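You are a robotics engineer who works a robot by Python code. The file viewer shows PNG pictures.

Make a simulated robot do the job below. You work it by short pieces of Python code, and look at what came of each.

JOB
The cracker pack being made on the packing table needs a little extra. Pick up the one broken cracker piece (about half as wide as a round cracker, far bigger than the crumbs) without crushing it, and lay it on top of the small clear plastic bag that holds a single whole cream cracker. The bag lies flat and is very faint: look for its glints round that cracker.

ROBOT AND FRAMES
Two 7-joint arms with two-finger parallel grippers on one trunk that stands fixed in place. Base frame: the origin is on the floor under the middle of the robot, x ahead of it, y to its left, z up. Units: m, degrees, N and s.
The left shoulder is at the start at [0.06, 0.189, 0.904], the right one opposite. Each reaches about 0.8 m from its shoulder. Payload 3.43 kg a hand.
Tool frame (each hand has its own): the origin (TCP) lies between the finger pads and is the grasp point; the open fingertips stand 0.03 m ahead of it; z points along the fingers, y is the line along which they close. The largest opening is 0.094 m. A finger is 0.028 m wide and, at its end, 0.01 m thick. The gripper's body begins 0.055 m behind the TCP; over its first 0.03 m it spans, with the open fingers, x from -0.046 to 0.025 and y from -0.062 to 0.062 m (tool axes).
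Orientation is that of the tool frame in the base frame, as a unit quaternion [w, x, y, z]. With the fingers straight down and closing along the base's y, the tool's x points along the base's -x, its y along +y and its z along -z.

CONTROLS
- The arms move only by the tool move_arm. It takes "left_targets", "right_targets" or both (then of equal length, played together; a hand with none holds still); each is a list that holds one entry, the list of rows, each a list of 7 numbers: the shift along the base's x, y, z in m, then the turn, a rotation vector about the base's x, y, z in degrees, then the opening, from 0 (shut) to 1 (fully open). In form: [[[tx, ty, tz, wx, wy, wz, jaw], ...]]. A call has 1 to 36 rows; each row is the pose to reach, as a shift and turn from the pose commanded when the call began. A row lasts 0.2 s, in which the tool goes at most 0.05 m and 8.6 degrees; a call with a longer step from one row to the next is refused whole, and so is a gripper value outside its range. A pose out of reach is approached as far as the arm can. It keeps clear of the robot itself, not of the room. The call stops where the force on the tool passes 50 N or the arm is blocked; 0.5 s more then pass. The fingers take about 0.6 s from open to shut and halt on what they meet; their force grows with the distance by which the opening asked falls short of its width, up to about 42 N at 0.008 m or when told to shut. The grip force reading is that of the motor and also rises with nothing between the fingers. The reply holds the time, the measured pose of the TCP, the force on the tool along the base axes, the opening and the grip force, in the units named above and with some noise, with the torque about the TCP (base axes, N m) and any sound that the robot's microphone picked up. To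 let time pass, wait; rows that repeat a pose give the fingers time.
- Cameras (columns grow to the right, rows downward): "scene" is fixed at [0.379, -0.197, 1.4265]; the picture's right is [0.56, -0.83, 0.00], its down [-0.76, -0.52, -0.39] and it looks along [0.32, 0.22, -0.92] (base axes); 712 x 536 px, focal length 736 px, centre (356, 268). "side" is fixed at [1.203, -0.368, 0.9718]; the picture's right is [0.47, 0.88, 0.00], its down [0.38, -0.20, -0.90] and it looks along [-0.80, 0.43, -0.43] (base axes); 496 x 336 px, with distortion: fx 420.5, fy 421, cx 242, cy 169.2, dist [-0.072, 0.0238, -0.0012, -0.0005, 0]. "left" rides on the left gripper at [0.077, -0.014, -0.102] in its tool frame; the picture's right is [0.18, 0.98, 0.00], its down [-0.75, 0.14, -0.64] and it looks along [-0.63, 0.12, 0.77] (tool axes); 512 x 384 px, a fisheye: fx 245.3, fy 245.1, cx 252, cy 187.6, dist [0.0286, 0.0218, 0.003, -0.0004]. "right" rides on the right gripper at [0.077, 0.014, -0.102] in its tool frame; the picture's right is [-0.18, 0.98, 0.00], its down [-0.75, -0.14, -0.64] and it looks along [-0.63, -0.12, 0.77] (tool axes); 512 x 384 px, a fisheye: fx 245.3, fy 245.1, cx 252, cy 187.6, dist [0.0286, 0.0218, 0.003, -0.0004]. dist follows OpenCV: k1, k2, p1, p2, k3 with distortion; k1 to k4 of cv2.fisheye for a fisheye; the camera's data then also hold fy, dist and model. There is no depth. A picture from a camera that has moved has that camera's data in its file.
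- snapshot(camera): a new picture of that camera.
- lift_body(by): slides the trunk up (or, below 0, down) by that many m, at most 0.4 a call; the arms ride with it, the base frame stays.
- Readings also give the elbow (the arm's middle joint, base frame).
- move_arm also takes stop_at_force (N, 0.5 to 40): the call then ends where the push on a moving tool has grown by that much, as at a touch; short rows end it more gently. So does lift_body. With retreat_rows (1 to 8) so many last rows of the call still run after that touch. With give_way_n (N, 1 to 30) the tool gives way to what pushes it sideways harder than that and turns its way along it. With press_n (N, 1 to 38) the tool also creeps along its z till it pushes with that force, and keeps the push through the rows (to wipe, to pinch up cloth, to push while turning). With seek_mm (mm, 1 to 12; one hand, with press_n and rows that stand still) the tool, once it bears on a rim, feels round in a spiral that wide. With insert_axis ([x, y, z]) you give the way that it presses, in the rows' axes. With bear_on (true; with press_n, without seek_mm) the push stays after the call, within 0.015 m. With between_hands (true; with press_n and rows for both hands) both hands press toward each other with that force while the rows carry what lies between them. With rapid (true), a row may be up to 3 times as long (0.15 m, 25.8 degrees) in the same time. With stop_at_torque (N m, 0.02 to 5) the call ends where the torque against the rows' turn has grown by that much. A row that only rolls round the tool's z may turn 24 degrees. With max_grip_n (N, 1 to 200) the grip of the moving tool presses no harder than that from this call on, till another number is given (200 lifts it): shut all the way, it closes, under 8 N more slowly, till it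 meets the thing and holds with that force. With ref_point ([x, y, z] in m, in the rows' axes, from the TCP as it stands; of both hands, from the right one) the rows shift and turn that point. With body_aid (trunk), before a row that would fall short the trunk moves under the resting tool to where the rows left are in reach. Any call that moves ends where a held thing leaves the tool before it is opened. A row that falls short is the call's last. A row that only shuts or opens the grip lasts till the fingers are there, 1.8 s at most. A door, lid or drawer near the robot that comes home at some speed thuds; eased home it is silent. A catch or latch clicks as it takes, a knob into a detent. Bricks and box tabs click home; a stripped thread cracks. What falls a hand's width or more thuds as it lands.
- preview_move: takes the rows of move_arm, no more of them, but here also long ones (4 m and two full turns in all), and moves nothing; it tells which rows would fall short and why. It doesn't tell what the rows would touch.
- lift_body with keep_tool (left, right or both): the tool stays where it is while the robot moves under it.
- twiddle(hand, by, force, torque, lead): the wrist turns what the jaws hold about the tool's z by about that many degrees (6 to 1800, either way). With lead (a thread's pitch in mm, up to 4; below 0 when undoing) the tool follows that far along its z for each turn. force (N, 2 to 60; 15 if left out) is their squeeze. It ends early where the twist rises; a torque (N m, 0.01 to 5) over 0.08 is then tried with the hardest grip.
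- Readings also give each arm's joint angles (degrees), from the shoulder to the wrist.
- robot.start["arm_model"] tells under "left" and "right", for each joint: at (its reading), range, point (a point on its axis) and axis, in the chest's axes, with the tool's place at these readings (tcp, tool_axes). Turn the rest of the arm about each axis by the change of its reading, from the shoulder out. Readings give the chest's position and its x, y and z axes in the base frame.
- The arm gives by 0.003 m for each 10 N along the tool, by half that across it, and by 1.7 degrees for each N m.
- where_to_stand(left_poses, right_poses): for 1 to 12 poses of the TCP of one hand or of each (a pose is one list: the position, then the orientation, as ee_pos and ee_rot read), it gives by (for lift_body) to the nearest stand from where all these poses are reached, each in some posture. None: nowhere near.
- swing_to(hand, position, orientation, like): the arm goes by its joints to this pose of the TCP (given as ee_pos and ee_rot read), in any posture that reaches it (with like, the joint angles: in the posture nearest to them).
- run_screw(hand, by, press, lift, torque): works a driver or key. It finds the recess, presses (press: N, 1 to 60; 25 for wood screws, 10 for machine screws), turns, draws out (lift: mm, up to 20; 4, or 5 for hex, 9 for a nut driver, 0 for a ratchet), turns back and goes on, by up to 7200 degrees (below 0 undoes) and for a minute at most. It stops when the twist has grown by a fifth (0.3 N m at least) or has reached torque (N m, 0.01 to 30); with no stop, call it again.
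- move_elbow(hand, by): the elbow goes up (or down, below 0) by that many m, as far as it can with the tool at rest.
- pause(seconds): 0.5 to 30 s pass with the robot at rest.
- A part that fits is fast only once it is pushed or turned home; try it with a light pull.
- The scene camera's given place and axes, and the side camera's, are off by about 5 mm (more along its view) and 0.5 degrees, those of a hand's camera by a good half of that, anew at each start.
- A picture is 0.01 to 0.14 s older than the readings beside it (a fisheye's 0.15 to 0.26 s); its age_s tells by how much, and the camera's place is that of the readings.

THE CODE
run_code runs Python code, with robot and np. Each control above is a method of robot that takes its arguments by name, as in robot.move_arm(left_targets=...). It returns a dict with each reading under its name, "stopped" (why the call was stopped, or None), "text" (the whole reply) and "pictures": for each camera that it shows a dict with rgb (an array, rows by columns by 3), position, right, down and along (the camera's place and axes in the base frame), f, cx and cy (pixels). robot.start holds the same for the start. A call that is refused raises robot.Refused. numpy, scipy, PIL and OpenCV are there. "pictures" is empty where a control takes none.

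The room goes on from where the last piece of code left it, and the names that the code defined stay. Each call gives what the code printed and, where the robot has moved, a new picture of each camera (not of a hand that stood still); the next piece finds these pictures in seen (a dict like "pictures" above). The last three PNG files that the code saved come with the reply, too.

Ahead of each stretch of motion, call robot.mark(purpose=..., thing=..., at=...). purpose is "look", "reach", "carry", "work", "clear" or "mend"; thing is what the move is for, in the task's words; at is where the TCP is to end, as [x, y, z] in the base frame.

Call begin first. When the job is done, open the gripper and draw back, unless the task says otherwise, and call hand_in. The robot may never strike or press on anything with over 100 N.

Request:
begin()

```text
The code runs in /workdir/runs/start0.
time_s: 0.0
left_ee_pos: [0.4689, 0.1661, 0.7749]
left_ee_rot: [0.0, 0.0, 1.0, 0.001]
left_force: [-0.7, 0.0, -0.3]
left_ft_torque: [-0.03, -0.01, -0.01]
left_gripper_width: 0.0938
left_grasp_force: 0.0
left_joint angles: [-3.2, 23.4, 17.5, 94.6, 0.0, 44.4, 3.2]
left_elbow: [0.2527, 0.179, 1.1494]
right_ee_pos: [0.4096, -0.2112, 0.8058]
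right_ee_rot: [-0.001, 0.001, 1.0, 0.0]
right_force: [-0.1, 0.1, 0.8]
right_ft_torque: [0.01, 0.02, 0.0]
right_gripper_width: 0.0943
right_grasp_force: 0.1
right_joint angles: [3.6, 6.4, 26.7, 101.9, 0.0, 45.0, -3.6]
right_elbow: [0.1931, -0.198, 1.1757]
trunk travel left (down, up): [-0.476, 0.514]
chest position: [0.0001, -0.0005, 0.9058]
chest axes: [[1.0, -0.0002, -0.0008], [0.0002, 1.0, 0.0001], [0.0008, -0.0001, 1.0]]
at 0 s; pictures: scene, right, left, side
```

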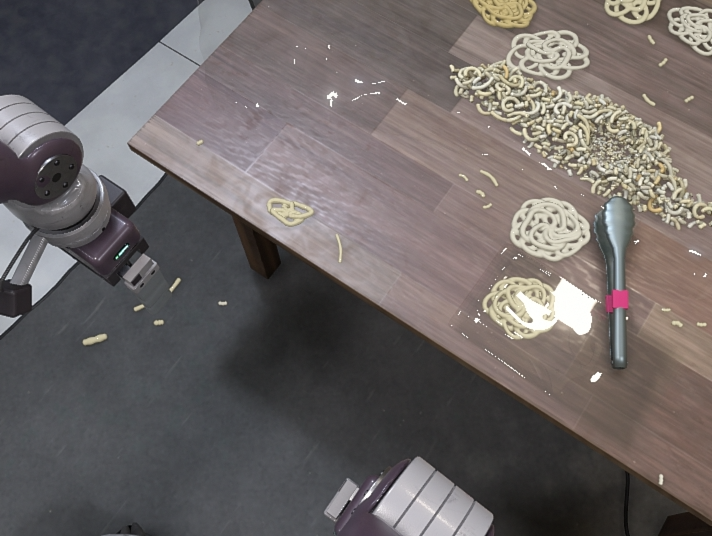

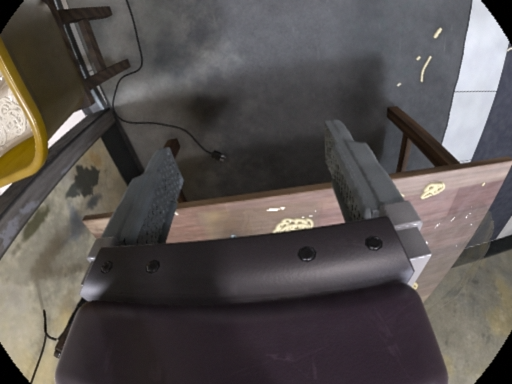

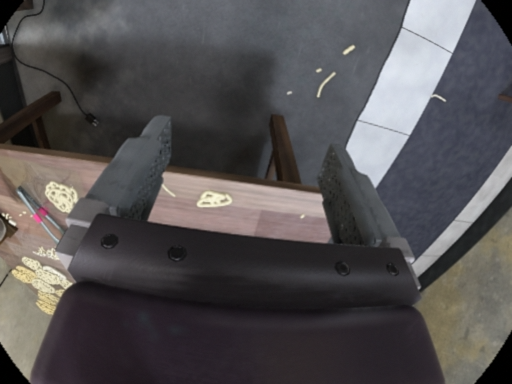

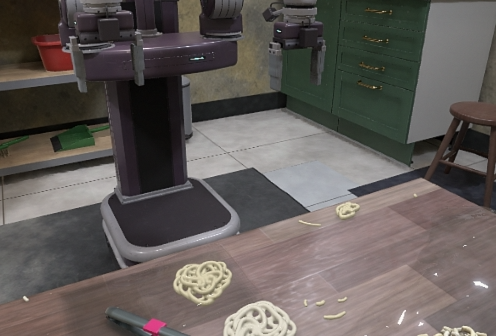

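```python
import cv2
from PIL import Image
P=robot.start['pictures']
for k,v in P.items():
    print(k,{a:b for a,b in v.items() if a!='rgb'})
def crop(p,box,s,name):
    im=Image.fromarray(np.asarray(p['rgb']).astype(np.uint8)).crop(box)
    im=im.resize((int(im.width*s),int(im.height*s)),Image.BICUBIC); im.save(name)
crop(P['scene'],(250,180,350,270),9,'a.png')
crop(P['scene'],(430,180,660,410),4,'b.png')
crop(P['side'],(140,180,400,336),4,'c.png')
print(robot.start['arm_model'])
```

```text
scene {'position': array([ 0.379 , -0.197 ,  1.4265]), 'right': array([ 0.565 , -0.8251,  0.    ]), 'down': array([-0.7587, -0.5195, -0.3932]), 'along': array([ 0.3244,  0.2221, -0.9195]), 'f': 736.3, 'cx': 356.0, 'cy': 268.0, 'age_s': 0.032}
right {'position': array([ 0.3337, -0.1949,  0.9075]), 'right': array([0.1848, 0.9827, 0.001 ]), 'down': array([ 0.7546, -0.1425,  0.6404]), 'along': array([ 0.6296, -0.1176, -0.768 ]), 'f': 245.3, 'cx': 252.0, 'cy': 187.6, 'fy': 245.1, 'dist': array([ 0.0286,  0.0218,  0.003 , -0.0004]), 'model': 'fisheye', 'age_s': 0.233}
left {'position': array([0.3915, 0.1518, 0.8758]), 'right': array([-1.829e-01,  9.831e-01, -1.000e-04]), 'down': array([0.7542, 0.1404, 0.6415]), 'along': array([ 0.6307,  0.1173, -0.7671]), 'f': 245.3, 'cx': 252.0, 'cy': 187.6, 'fy': 245.1, 'dist': array([ 0.0286,  0.0218,  0.003 , -0.0004]), 'model': 'fisheye', 'age_s': 0.202}
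side {'position': array([ 1.203 , -0.368 ,  0.9718]), 'right': array([0.4729, 0.8811, 0.    ]), 'down': array([ 0.3769, -0.2023, -0.9039]), 'along': array([-0.7965,  0.4274, -0.4277]), 'f': 420.5, 'cx': 242.0, 'cy': 169.2, 'fy': 421.0, 'dist': array([-0.072 ,  0.0238, -0.0012, -0.0005,  0.    ]), 'model': 'radial', 'age_s': 0.036}
{'left': {'at': [-3.18, 23.44, 17.53, 94.62, -0.01, 44.41, 3.17], 'range': [[-129.0, 129.0], [-18.0, 155.0], [-26.0, 95.0], [2.0, 147.0], [-164.0, 164.0], [-115.0, 55.0], [-172.0, 172.0]], 'point': [[0.0594, 0.1889, -0.1019], [0.0593, 0.1889, -0.0019], [0.1222, 0.1854, 0.1438], [0.2523, 0.1782, 0.2411], [0.3375, 0.1734, 0.2036], [0.4661, 0.1663, 0.0723], [0.4661, 0.1663, 0.0023]], 'axis': [[-0.0008, 0.0001, 1.0], [0.0555, 0.9985, 0.0], [0.0555, 0.9985, 0.0], [0.0555, 0.9985, 0.0], [-0.6992, 0.0389, 0.7139], [0.0556, 0.9985, 0.0001], [-0.0007, 0.0, 1.0]], 'slides': [False, False, False, False, False, False, False], 'tcp': [0.4662, 0.1663, -0.1327], 'tool_axes': [[-1.0, 0.0003, -0.0007], [0.0003, 1.0, 0.0], [0.0007, 0.0, -1.0]]}, 'right': {'at': [3.61, 6.42, 26.72, 101.86, -0.01, 45.01, -3.6], 'range': [[-129.0, 129.0], [-18.0, 155.0], [-26.0, 95.0], [2.0, 147.0], [-164.0, 164.0], [-115.0, 55.0], [-172.0, 172.0]], 'point': [[0.0594, -0.1888, -0.1018], [0.0593, -0.1888, -0.0018], [0.0769, -0.1899, 0.1559], [0.1924, -0.1972, 0.27], [0.278, -0.2026, 0.2334], [0.4079, -0.2108, 0.1035], [0.4079, -0.2108, 0.0335]], 'axis': [[0.0008, -0.0001, -1.0], [0.063, 0.998, 0.0], [0.063, 0.998, 0.0], [0.063, 0.998, 0.0], [0.7063, -0.0446, -0.7065], [0.0629, 0.998, -0.0001], [0.0007, -0.0001, -1.0]], 'slides': [False, False, False, False, False, False, False], 'tcp': [0.408, -0.2108, -0.1015], 'tool_axes': [[-1.0, 0.0001, -0.0007], [0.0001, 1.0, -0.0001], [0.0007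, -0.0001, -1.0]]}}
at 0 s; pictures: a.png, b.png, c.png
```

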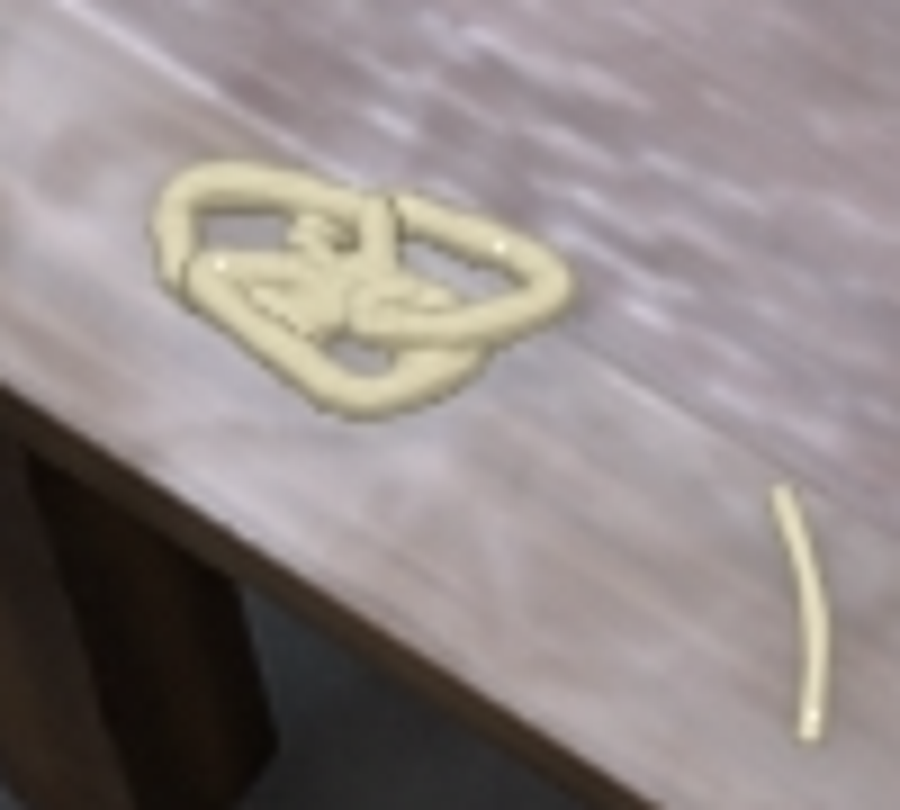

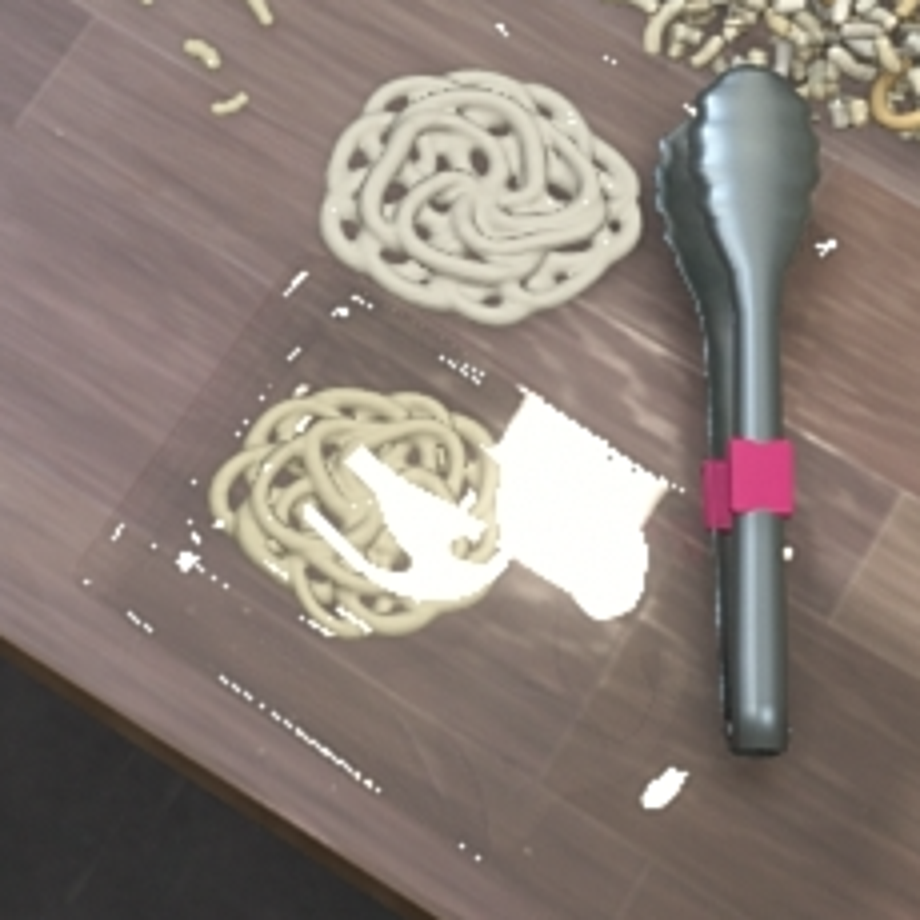

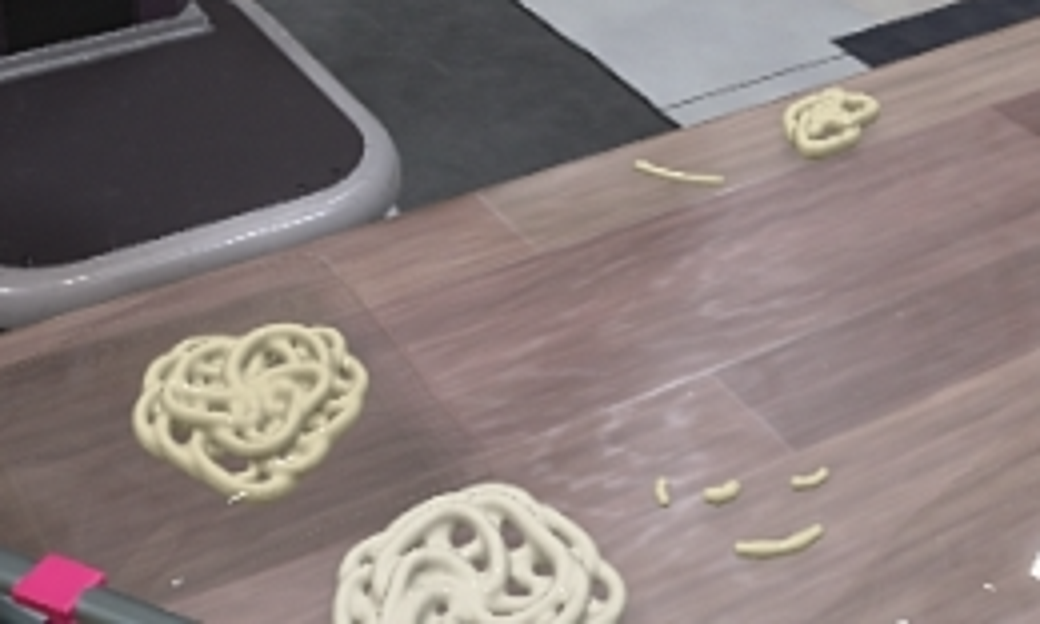

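```python
def Km(p): return np.array([[p['f'],0,p['cx']],[0,p.get('fy',p['f']),p['cy']],[0,0,1.]])
def Rm(p): return np.array([p['right'],p['down'],p['along']]).T
def ray(p,uv):
    pt=np.array([[uv]],float); m=p.get('model')
    if m=='fisheye': n=cv2.fisheye.undistortPoints(pt,Km(p),np.array(p['dist']))[0,0]
    elif m: n=cv2.undistortPoints(pt,Km(p),np.array(p['dist']))[0,0]
    else: n=np.array([(uv[0]-p['cx'])/p['f'],(uv[1]-p['cy'])/p['f']])
    d=Rm(p)@np.array([n[0],n[1],1]); return np.array(p['position']),d/np.linalg.norm(d)
def proj(p,X):
    X=np.atleast_2d(np.array(X,float)); c=(X-np.array(p['position']))@Rm(p); m=p.get('model')
    if m=='fisheye': return cv2.fisheye.projectPoints(c[None],np.zeros(3),np.zeros(3),Km(p),np.array(p['dist']))[0][0]
    return cv2.projectPoints(c,np.zeros(3),np.zeros(3),Km(p),np.array(p['dist']) if m else None)[0][:,0]
def tri(obs):
    A=np.zeros((3,3));b=np.zeros(3);rs=[ray(p,uv) for p,uv in obs]
    for o,d in rs:
        M=np.eye(3)-np.outer(d,d);A+=M;b+=M@o
    X=np.linalg.solve(A,b)
    return X,[np.linalg.norm(np.cross(X-o,d)) for o,d in rs]
def onz(p,uv,z):
    o,d=ray(p,uv); return o+d*(z-o[2])/d[2]
np.set_printoptions(precision=4,suppress=True)
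S,D,L,R=P['scene'],P['side'],P['left'],P['right']
print('piece',tri([(S,(289,211)),(D,(347,210)),(L,(214,200)),(R,(433,190))]))
print('piece',tri([(S,(289,211)),(D,(347,210))]))
print('bagged',tri([(S,(520,307)),(D,(202,281)),(L,(62,197))]))
print('stick1',tri([(S,(336.4,233.6)),(D,(320,224.5))]))
print('stick2',tri([(S,(339.4,261)),(D,(299,220.3)),(L,(163,184))]))
print('corner',tri([(S,(129,143)),(D,(422,178))]))
print('crumb',tri([(S,(199,142)),(D,(415,195)),(L,(302,216))]))
print('crumbs',tri([(S,(487,205.5)),(D,(305,302.3))]),tri([(S,(480,192.5)),(D,(320,302.5))]))
crop(L,(150,160,280,240),8,'a.png')
crop(D,(320,190,375,230),16,'b.png')
crop(R,(400,160,470,220),12,'c.png')
```

```text
piece (array([0.695 , 0.1359, 0.5624]), [np.float64(0.0080977938348489), np.float64(0.004111792454474318), np.float64(0.00533685762331479), np.float64(0.0063049080084433915)])
piece (array([0.6991, 0.1281, 0.5664]), [np.float64(0.0013718245171646204), np.float64(0.0013718245171645332)])
bagged (array([ 0.7515, -0.1899,  0.5632]), [np.float64(0.004582896038327184), np.float64(0.0018527723427118382), np.float64(0.0031960519148862593)])
stick1 (array([0.7088, 0.0584, 0.5615]), [np.float64(0.002233836110500895), np.float64(0.0022338361105009117)])
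stick2 (array([0.6776, 0.0389, 0.5555]), [np.float64(0.005108150678037471), np.float64(0.005801085229250978), np.float64(0.006778206352732281)])
corner (array([0.663 , 0.3779, 0.558 ]), [np.float64(0.0002168084517146475), np.float64(0.00021680845171471658)])
crumb (array([0.7124, 0.3035, 0.5562]), [np.float64(0.008029895453036937), np.float64(0.003393986114510236), np.float64(0.006890881063622024)])
crumbs (array([ 0.8563, -0.0817,  0.5608]), [np.float64(0.0014828980237405), np.float64(0.0014828980237405688)]) (array([ 0.8673, -0.0643,  0.5617]), [np.float64(0.0016136125512696356), np.float64(0.0016136125512695768)])
at 0 s; pictures: a.png, b.png, c.png
```

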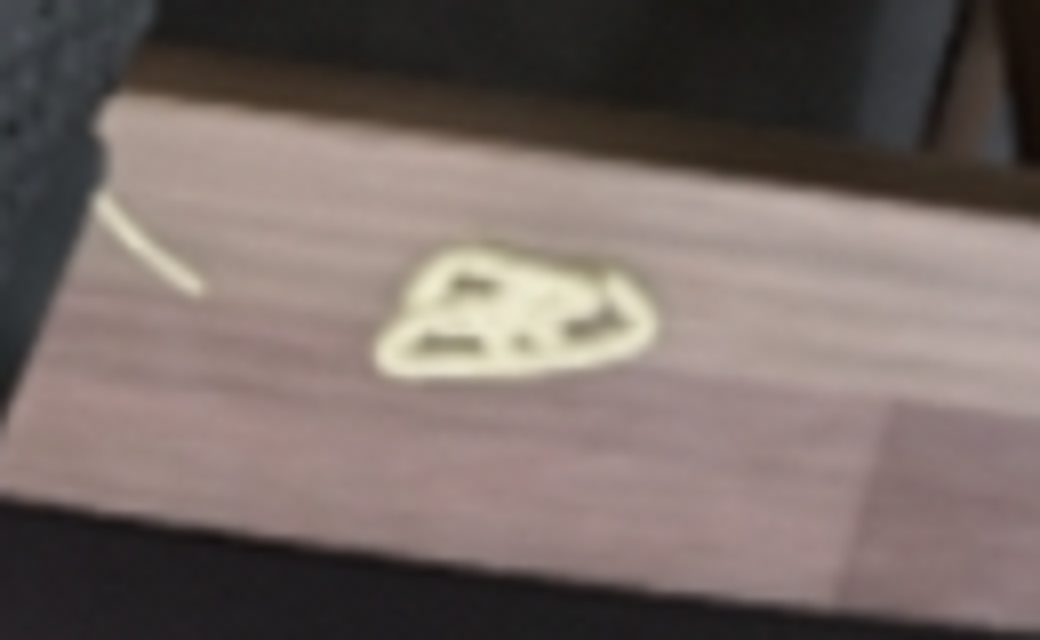

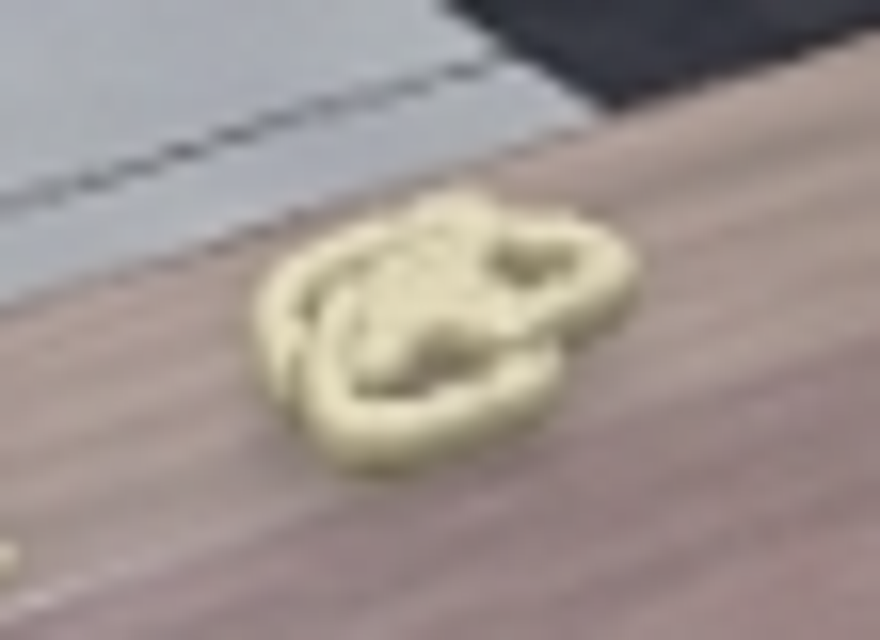

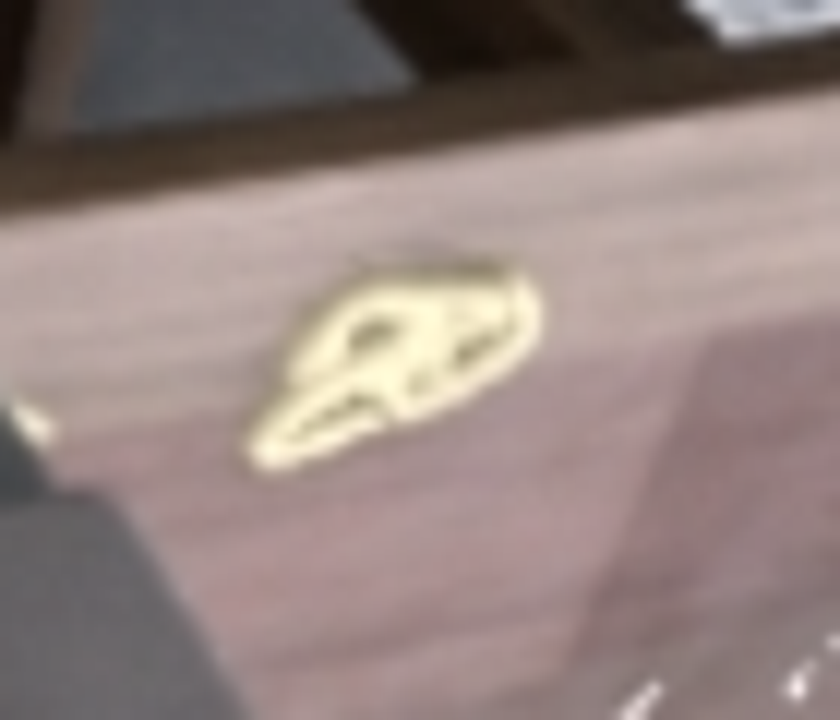

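```python
def top(p,c,half,z,n=600):
    # up = +x, right = -y
    g=np.linspace(half,-half,n)
    X,Y=np.meshgrid(c[0]+g,c[1]+g,indexing='ij')
    uv=proj(p,np.stack([X.ravel(),Y.ravel(),np.full(n*n,z)],1)).astype(np.float32).reshape(n,n,2)
    im=cv2.remap(np.asarray(p['rgb']).astype(np.uint8),uv[...,0],uv[...,1],cv2.INTER_CUBIC)
    st=0.01 if half<0.08 else 0.05
    ov=im.copy()
    for x in np.arange(np.ceil((c[0]-half)/st)*st,c[0]+half,st):
        r=int(round((c[0]+half-x)/(2*half)*(n-1)));cv2.line(ov,(0,r),(n,r),(0,0,255),1);cv2.putText(ov,'%.2f'%x,(0,r),0,0.45,(0,0,0),1)
    for y in np.arange(np.ceil((c[1]-half)/st)*st,c[1]+half,st):
        r=int(round((c[1]+half-y)/(2*half)*(n-1)));cv2.line(ov,(r,0),(r,n),(0,0,255),1);cv2.putText(ov,'%.2f'%y,(r,12),0,0.45,(0,0,0),1)
    return cv2.addWeighted(im,0.5,ov,0.5,0)
Image.fromarray(np.hstack([top(S,(0.695,0.135),0.05,0.562),top(L,(0.695,0.135),0.05,0.562)])).save('a.png')
Image.fromarray(np.hstack([top(S,(0.77,-0.19),0.15,0.56),top(D,(0.77,-0.19),0.15,0.56)])).save('b.png')
from scipy.spatial.transform import Rotation as Rot
def q2R(q): return Rot.from_quat([q[1],q[2],q[3],q[0]]).as_matrix()
def R2q(M):
    q=Rot.from_matrix(M).as_quat(); return [q[3],q[0],q[1],q[2]]
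def fingerview(p,pos,q,y,n=600):
    g=np.linspace(-0.04,0.04,n)
    Z,X=np.meshgrid(g,g,indexing='ij')
    W=np.stack([X.ravel(),np.full(n*n,y),Z.ravel()],1)@q2R(q).T+np.array(pos)
    uv=proj(p,W).astype(np.float32).reshape(n,n,2)
    im=cv2.remap(np.asarray(p['rgb']).astype(np.uint8),uv[...,0],uv[...,1],cv2.INTER_CUBIC)
    im=np.clip(im.astype(float)*1.8,0,255).astype(np.uint8)
    for k in range(9):
        r=int(k*(n-1)/8);cv2.line(im,(0,r),(n,r),(0,0,255) if k!=4 else (255,0,0),1);cv2.line(im,(r,0),(r,n),(0,0,255) if k!=4 else (255,0,0),1)
    return im
st=robot.start
Image.fromarray(np.hstack([fingerview(R,st['right_ee_pos'],st['right_ee_rot'],y) for y in (-0.047,0.047)])).save('c.png')
```

```text
at 0 s; pictures: a.png, b.png, c.png
```

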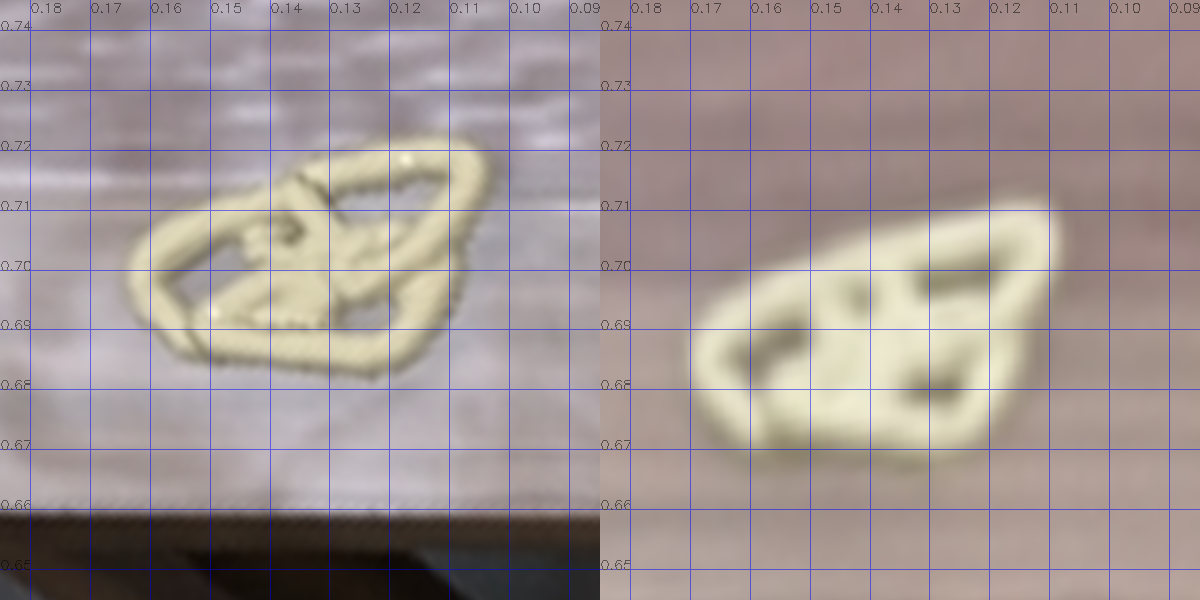

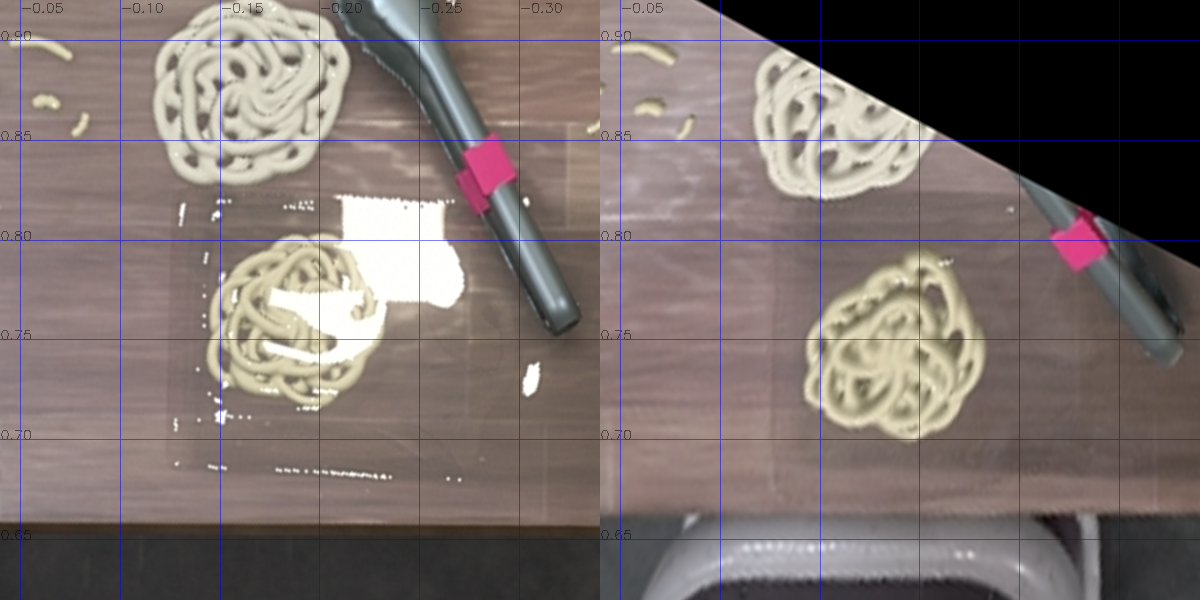

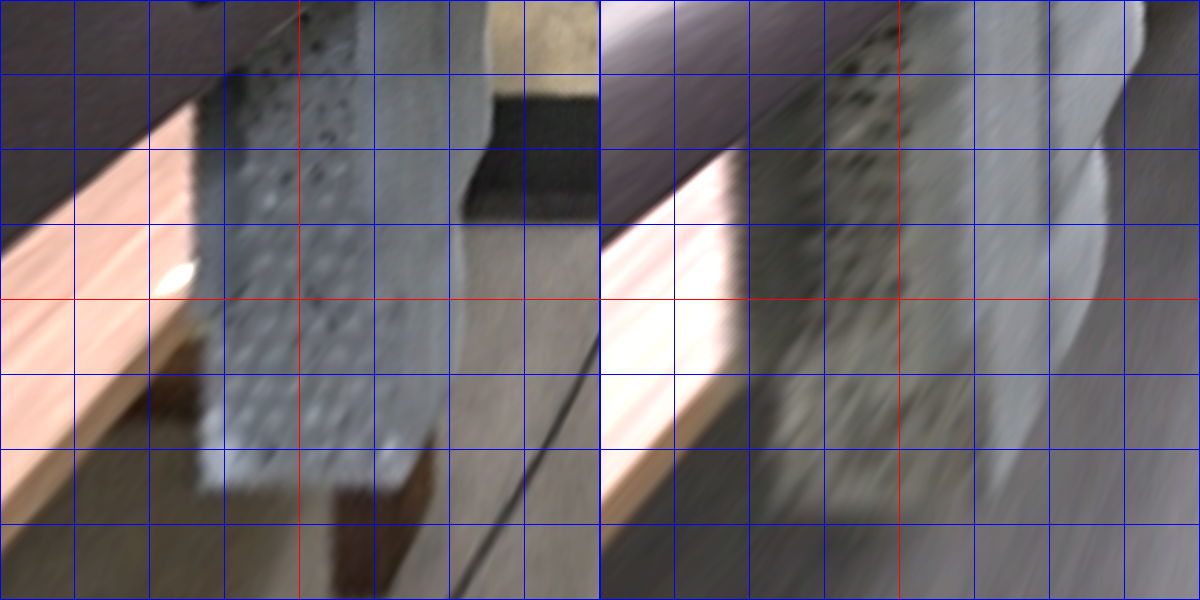

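```python
def ori(head,tilt):
    h,t=np.radians([head,tilt]); u=np.array([np.cos(h),np.sin(h),0])
    z=u*np.sin(t)+np.array([0,0,-np.cos(t)]); y=np.array([-np.sin(h),np.cos(h),0]); return np.array([np.cross(y,z),y,z]).T
corner=np.array([0.014,0,0.027])
for t in (38,40,42,45):
    Rg=ori(20,t); Rp=ori(5,t)
    g=np.array([0.703,0.136,0.556])-Rg@corner; p=np.array([0.757,-0.19,0.572])-Rp@corner
    poses=[list(g)+R2q(Rg),list(g+[0,0,0.07])+R2q(Rg),list(p)+R2q(Rp),list(p+[0,0,0.06])+R2q(Rp)]
    print(t,g,robot.where_to_stand(right_poses=[[float(a) for a in x] for x in poses])['text'])
crop(D,(40,0,340,110),4,'a.png')
```

```text
38 [0.6977 0.1341 0.5859] by: None
40 [0.6968 0.1337 0.5857] by: None
42 [0.6958 0.1334 0.5854] by: None
45 [0.6944 0.1329 0.585 ] by: None
at 0 s; pictures: scene, side, a.png
```

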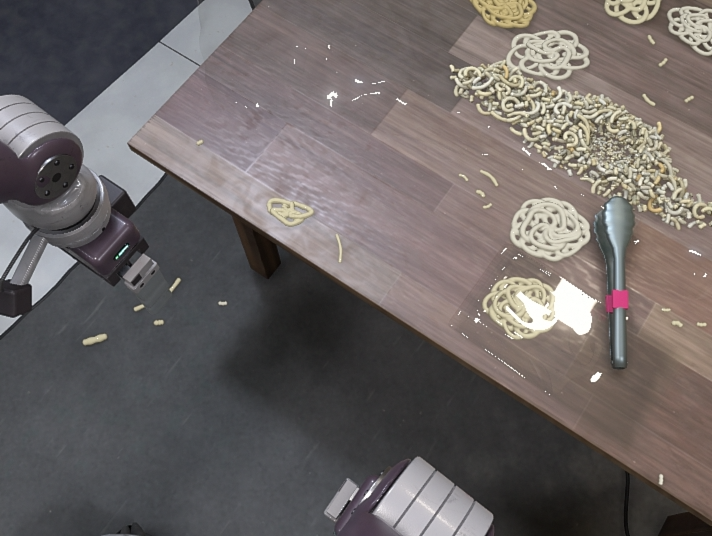

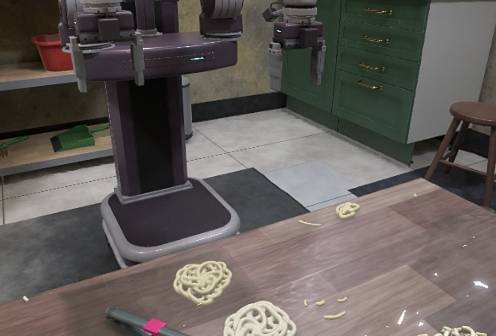

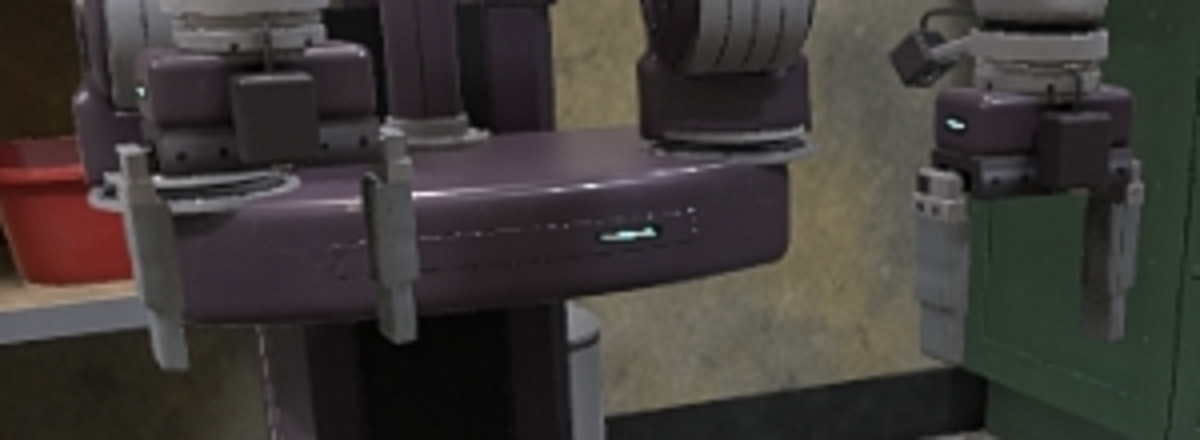

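```python
fl=lambda x:[float(a) for a in x]
for t in (42,45,48,52,56):
    Rg=ori(20,t); Rp=ori(5,t)
    g=np.array([0.703,0.136,0.556])-Rg@corner; p=np.array([0.757,-0.19,0.572])-Rp@corner
    G=fl(list(g)+R2q(Rg)); Pp=fl(list(p)+R2q(Rp))
    print(t,'grasp',robot.where_to_stand(right_poses=[G])['text'],'| place',robot.where_to_stand(right_poses=[Pp])['text'],
      '| with left away',robot.where_to_stand(right_poses=[G],left_poses=[[0.44,0.28,0.66,0,0,1,0]])['text'])
R0=q2R(st['right_ee_rot']);p0=np.array(st['right_ee_pos'])
for t in (40,45,50):
    Rg=ori(20,t); g=np.array([0.703,0.136,0.556+0.14])-Rg@corner
    row=fl(list(g-p0)+list(Rot.from_matrix(Rg@R0.T).as_rotvec(degrees=True))+[1])
    print(t,robot.preview_move(right_targets=[[row]])['text'])
    print(t,'both',robot.preview_move(right_targets=[[row]],left_targets=[[[0,0.1,0,0,0,0,1]]])['text'])
```

```text
42 grasp by: None | place by: -0.1 | with left away by: None
45 grasp by: None | place by: -0.1 | with left away by: None
48 grasp by: -0.2 | place by: -0.1 | with left away by: None
52 grasp by: -0.2 | place by: -0.2 | with left away by: -0.1
56 grasp by: -0.2 | place by: -0.2 | with left away by: -0.1
40 every row is in reach
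40 both every row is in reach
45 every row is in reach
45 both every row is in reach
50 every row is in reach
50 both every row is in reach
at 0 s; pictures: scene, side
```

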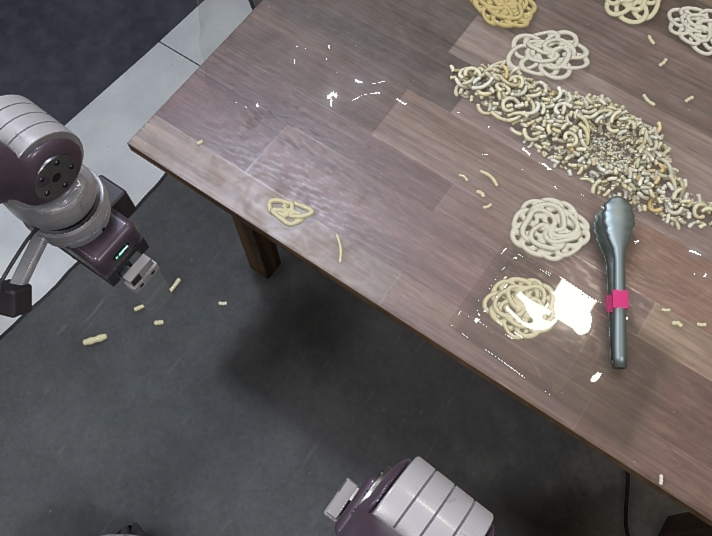

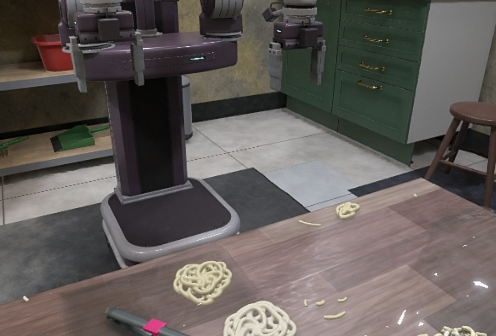

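```python
def prow(c,head,t,dz):
    Rg=ori(head,t); g=np.array(c)+[0,0,dz]-Rg@corner
    return fl(list(g-p0)+list(Rot.from_matrix(Rg@R0.T).as_rotvec(degrees=True))+[1])
for dy in (0,-0.01,-0.02,-0.03,-0.05,-0.08):
    rows=[prow([0.69,0.13,0.63],20,45,0.14),prow([0.703,0.136,0.556],20,45,0.14)]
    print(dy,robot.preview_move(right_targets=[rows],left_targets=[[[0,dy,0,0,0,0,1]]*2])['text'])
rows=[prow([0.69,0.13,0.63],20,45,0.14),prow([0.703,0.136,0.556],20,45,0.14),prow([0.703,0.136,0.62],20,45,0.14),prow([0.757,-0.19,0.62],5,45,0.14),prow([0.757,-0.19,0.57],5,45,0.14)]
print(robot.preview_move(right_targets=[rows])['text'])
```

```text
0 every row is in reach
-0.01 every row is in reach
-0.02 every row is in reach
-0.03 right hand would fall short: row 2 (row 2: the arm would meet the other arm; short by 0.005 m and 0.0 degrees; another posture of the arm reaches the last pose; with body_aid the robot looks for a place from which the rows are in reach)
-0.05 right hand would fall short: row 2 (row 2: the arm would meet the other arm; short by 0.07 m and 0.0 degrees; another posture of the arm reaches the last pose; with body_aid the robot looks for a place from which the rows are in reach)
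-0.08 left hand would fall short: row 1, 2 (row 1: the arm would meet the other arm; short by 0.015 m and 0.0 degrees; another posture of the arm reaches the last pose; with body_aid the robot looks for a place from which the rows are in reach)
right hand would fall short: row 1 (row 1: the arm would meet the other arm; short by 0.048 m and 5.0 degrees; another posture of the arm reaches the last pose; with body_aid the robot looks for a place from which the rows are in reach)
every row is in reach
at 0 s; pictures: scene, side
```

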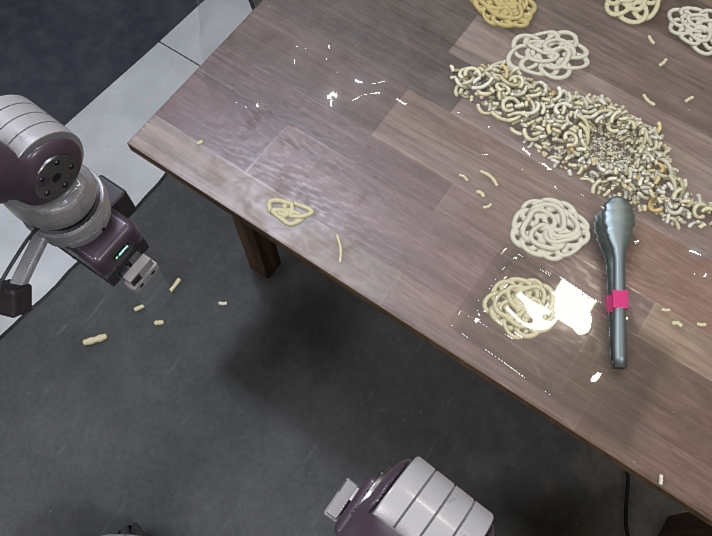

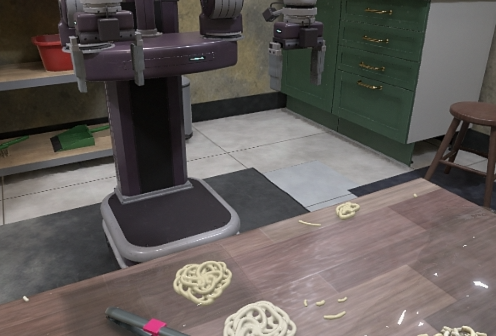

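```python
def path(pa,Ra,pb,Rb,n,j0,j1,bump=0):
    rv=Rot.from_matrix(Rb@Ra.T).as_rotvec(degrees=True); rows=[]
    for i in range(1,n+1):
        s=i/n; s=s*s*(3-2*s)
        d=(np.array(pb)-pa)*s+np.array([0,0,bump*4*s*(1-s)])
        rows.append(fl(list(d)+list(rv*s)+[j0+(j1-j0)*s]))
    return rows
Rg=ori(20,44)
pre=np.array([0.690,0.134,0.600])-Rg@corner
robot.mark(purpose='reach',thing='broken cracker piece',at=fl(pre))
r=robot.lift_body(by=-0.14); print(r['text'])
pa=np.array(r['right_ee_pos']);Ra=q2R(r['right_ee_rot'])
rows=path(pa,Ra,pre,Rg,16,1,0.92,bump=0.01)
pv=robot.preview_move(right_targets=[rows])['text'];print(pv)
if 'every row' in pv:
    r=robot.move_arm(right_targets=[rows]);print(r['text']);r1=r
```

```text
time_s: 2.2
left_ee_pos: [0.4682, 0.1661, 0.6349]
left_ee_rot: [-0.001, 0.0, 1.0, 0.001]
left_force: [-0.5, -1.0, -0.1]
left_ft_torque: [-0.05, 0.03, -0.03]
left_gripper_width: 0.0938
left_grasp_force: 0.0
left_joint angles: [-3.2, 23.5, 17.4, 94.8, 0.0, 44.4, 3.1]
left_elbow: [0.2528, 0.1828, 1.0072]
right_ee_pos: [0.4094, -0.2111, 0.6656]
right_ee_rot: [-0.001, 0.001, 1.0, 0.0]
right_force: [0.7, -0.8, 0.0]
right_ft_torque: [0.01, 0.0, 0.0]
right_gripper_width: 0.0943
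right_grasp_force: 0.1
right_joint angles: [3.7, 6.1, 27.2, 101.4, 0.0, 45.3, -3.7]
right_elbow: [0.1922, -0.1963, 1.0355]
trunk travel left (down, up): [-0.336, 0.654]
chest position: [0.0018, -0.0002, 0.7658]
chest axes: [[1.0, 0.0, -0.0008], [0.0, 1.0, 0.0001], [0.0008, -0.0001, 1.0]]
every row is in reach
time_s: 5.9
left_ee_pos: [0.4676, 0.1673, 0.6334]
left_ee_rot: [-0.001, 0.0, 1.0, 0.001]
left_force: [-0.3, 0.6, -0.4]
left_ft_torque: [-0.01, -0.02, 0.04]
left_gripper_width: 0.0938
left_grasp_force: 0.1
left_joint angles: [-3.2, 23.5, 17.4, 94.8, 0.0, 44.3, 3.1]
left_elbow: [0.2528, 0.1828, 1.0072]
right_ee_pos: [0.6806, 0.1302, 0.6276]
right_ee_rot: [0.371, -0.164, 0.912, 0.065]
right_force: [0.3, 0.1, 0.4]
right_ft_torque: [-0.01, 0.01, 0.0]
right_gripper_width: 0.088
right_grasp_force: 0.1
right_joint angles: [-29.1, 58.6, 14.3, 43.3, -18.0, 20.8, 23.1]
right_elbow: [0.3168, -0.0455, 0.8594]
right joints allow a turn about the tool's z of: [150.0, -190.0]
trunk travel left (down, up): [-0.336, 0.654]
chest position: [0.002, 0.0001, 0.7658]
chest axes: [[1.0, 0.0, -0.0011], [0.0, 1.0, -0.0004], [0.0011, 0.0004, 1.0]]
at 6 s; pictures: scene, right, left, side
```

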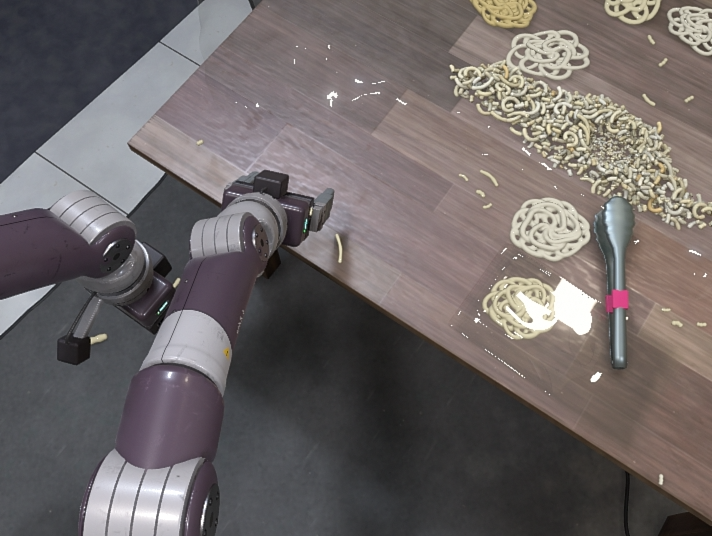

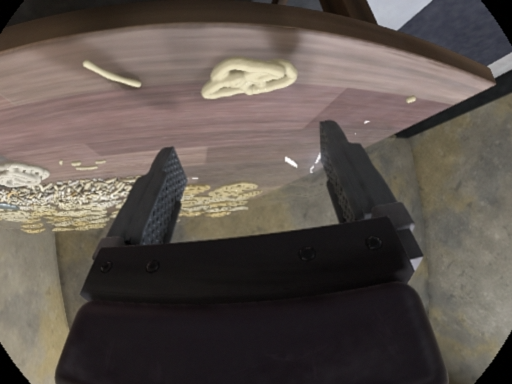

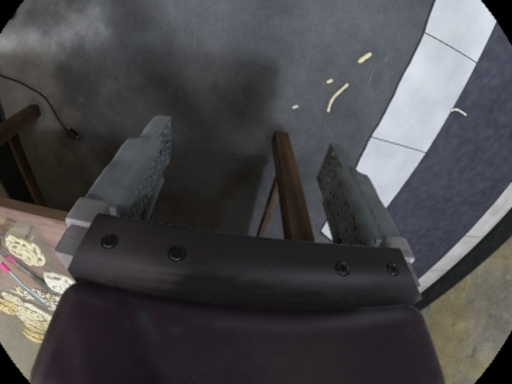

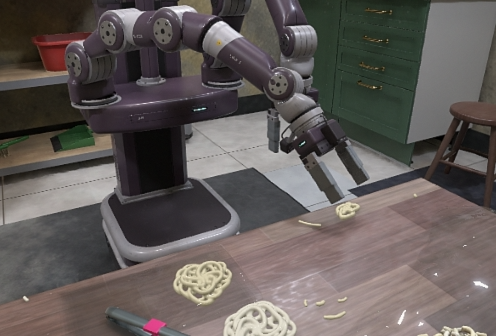

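```python
def avg(cam,n=6):
    ps=[robot.snapshot(camera=cam)['pictures'][cam] for _ in range(n)]
    p=dict(ps[0]); p['rgb']=np.mean([np.asarray(q['rgb'],float) for q in ps],0)
    for k in ('position','right','down','along'): p[k]=np.mean([q[k] for q in ps],0)
    return p
R1,D1,S1=avg('right',4),avg('side',4),seen['scene']
print({k:v for k,v in R1.items() if k!='rgb'})
def fpts(r,zt=0.027):
    M=q2R(r['right_ee_rot']);p=np.array(r['right_ee_pos']);w=r['right_gripper_width']/2
    return np.array([p+M@np.array([x,y,zt]) for y in (-w,w) for x in (0.014,-0.014)])
def mark(p,X,box,s,name):
    im=np.array(Image.fromarray(np.asarray(p['rgb']).astype(np.uint8)).crop(box).resize((int((box[2]-box[0])*s),int((box[3]-box[1])*s)),Image.BICUBIC))
    for u,v in proj(p,X): cv2.circle(im,(int((u+.5-box[0])*s),int((v+.5-box[1])*s)),3,(255,0,0),-1)
    Image.fromarray(im).save(name)
F=fpts(r1);print(F)
mark(R1,F,(70,30,370,210),4,'a.png')
mark(D1,F,(290,140,390,235),10,'b.png')
mark(S1,F,(220,160,350,270),8,'c.png')
print(proj(R1,F),proj(D1,F),proj(S1,F))
```

```text
{'position': array([0.5564, 0.1011, 0.646 ]), 'right': array([-0.216 ,  0.9684,  0.1242]), 'down': array([ 0.1328, -0.0969,  0.9864]), 'along': array([ 0.9673,  0.2296, -0.1077]), 'f': 245.3, 'cx': 252.0, 'cy': 187.6, 'fy': 245.1, 'dist': array([ 0.0286,  0.0218,  0.003 , -0.0004]), 'model': 'fisheye', 'age_s': 0.25}
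[[0.7042 0.0919 0.5986]
 [0.723  0.0989 0.6182]
 [0.6736 0.1744 0.5984]
 [0.6924 0.1815 0.6179]]
[[176.4692 145.2372]
 [190.9215 180.0614]
 [320.764  121.0363]
 [321.9961 160.439 ]] [[336.0726 200.4694]
 [347.2068 194.4544]
 [358.9689 183.7235]
 [369.7842 177.7494]] [[312.7656 211.6246]
 [316.1391 190.5296]
 [246.275  196.7979]
 [248.8795 175.7352]]
at 6 s; pictures: a.png, b.png, c.png
```

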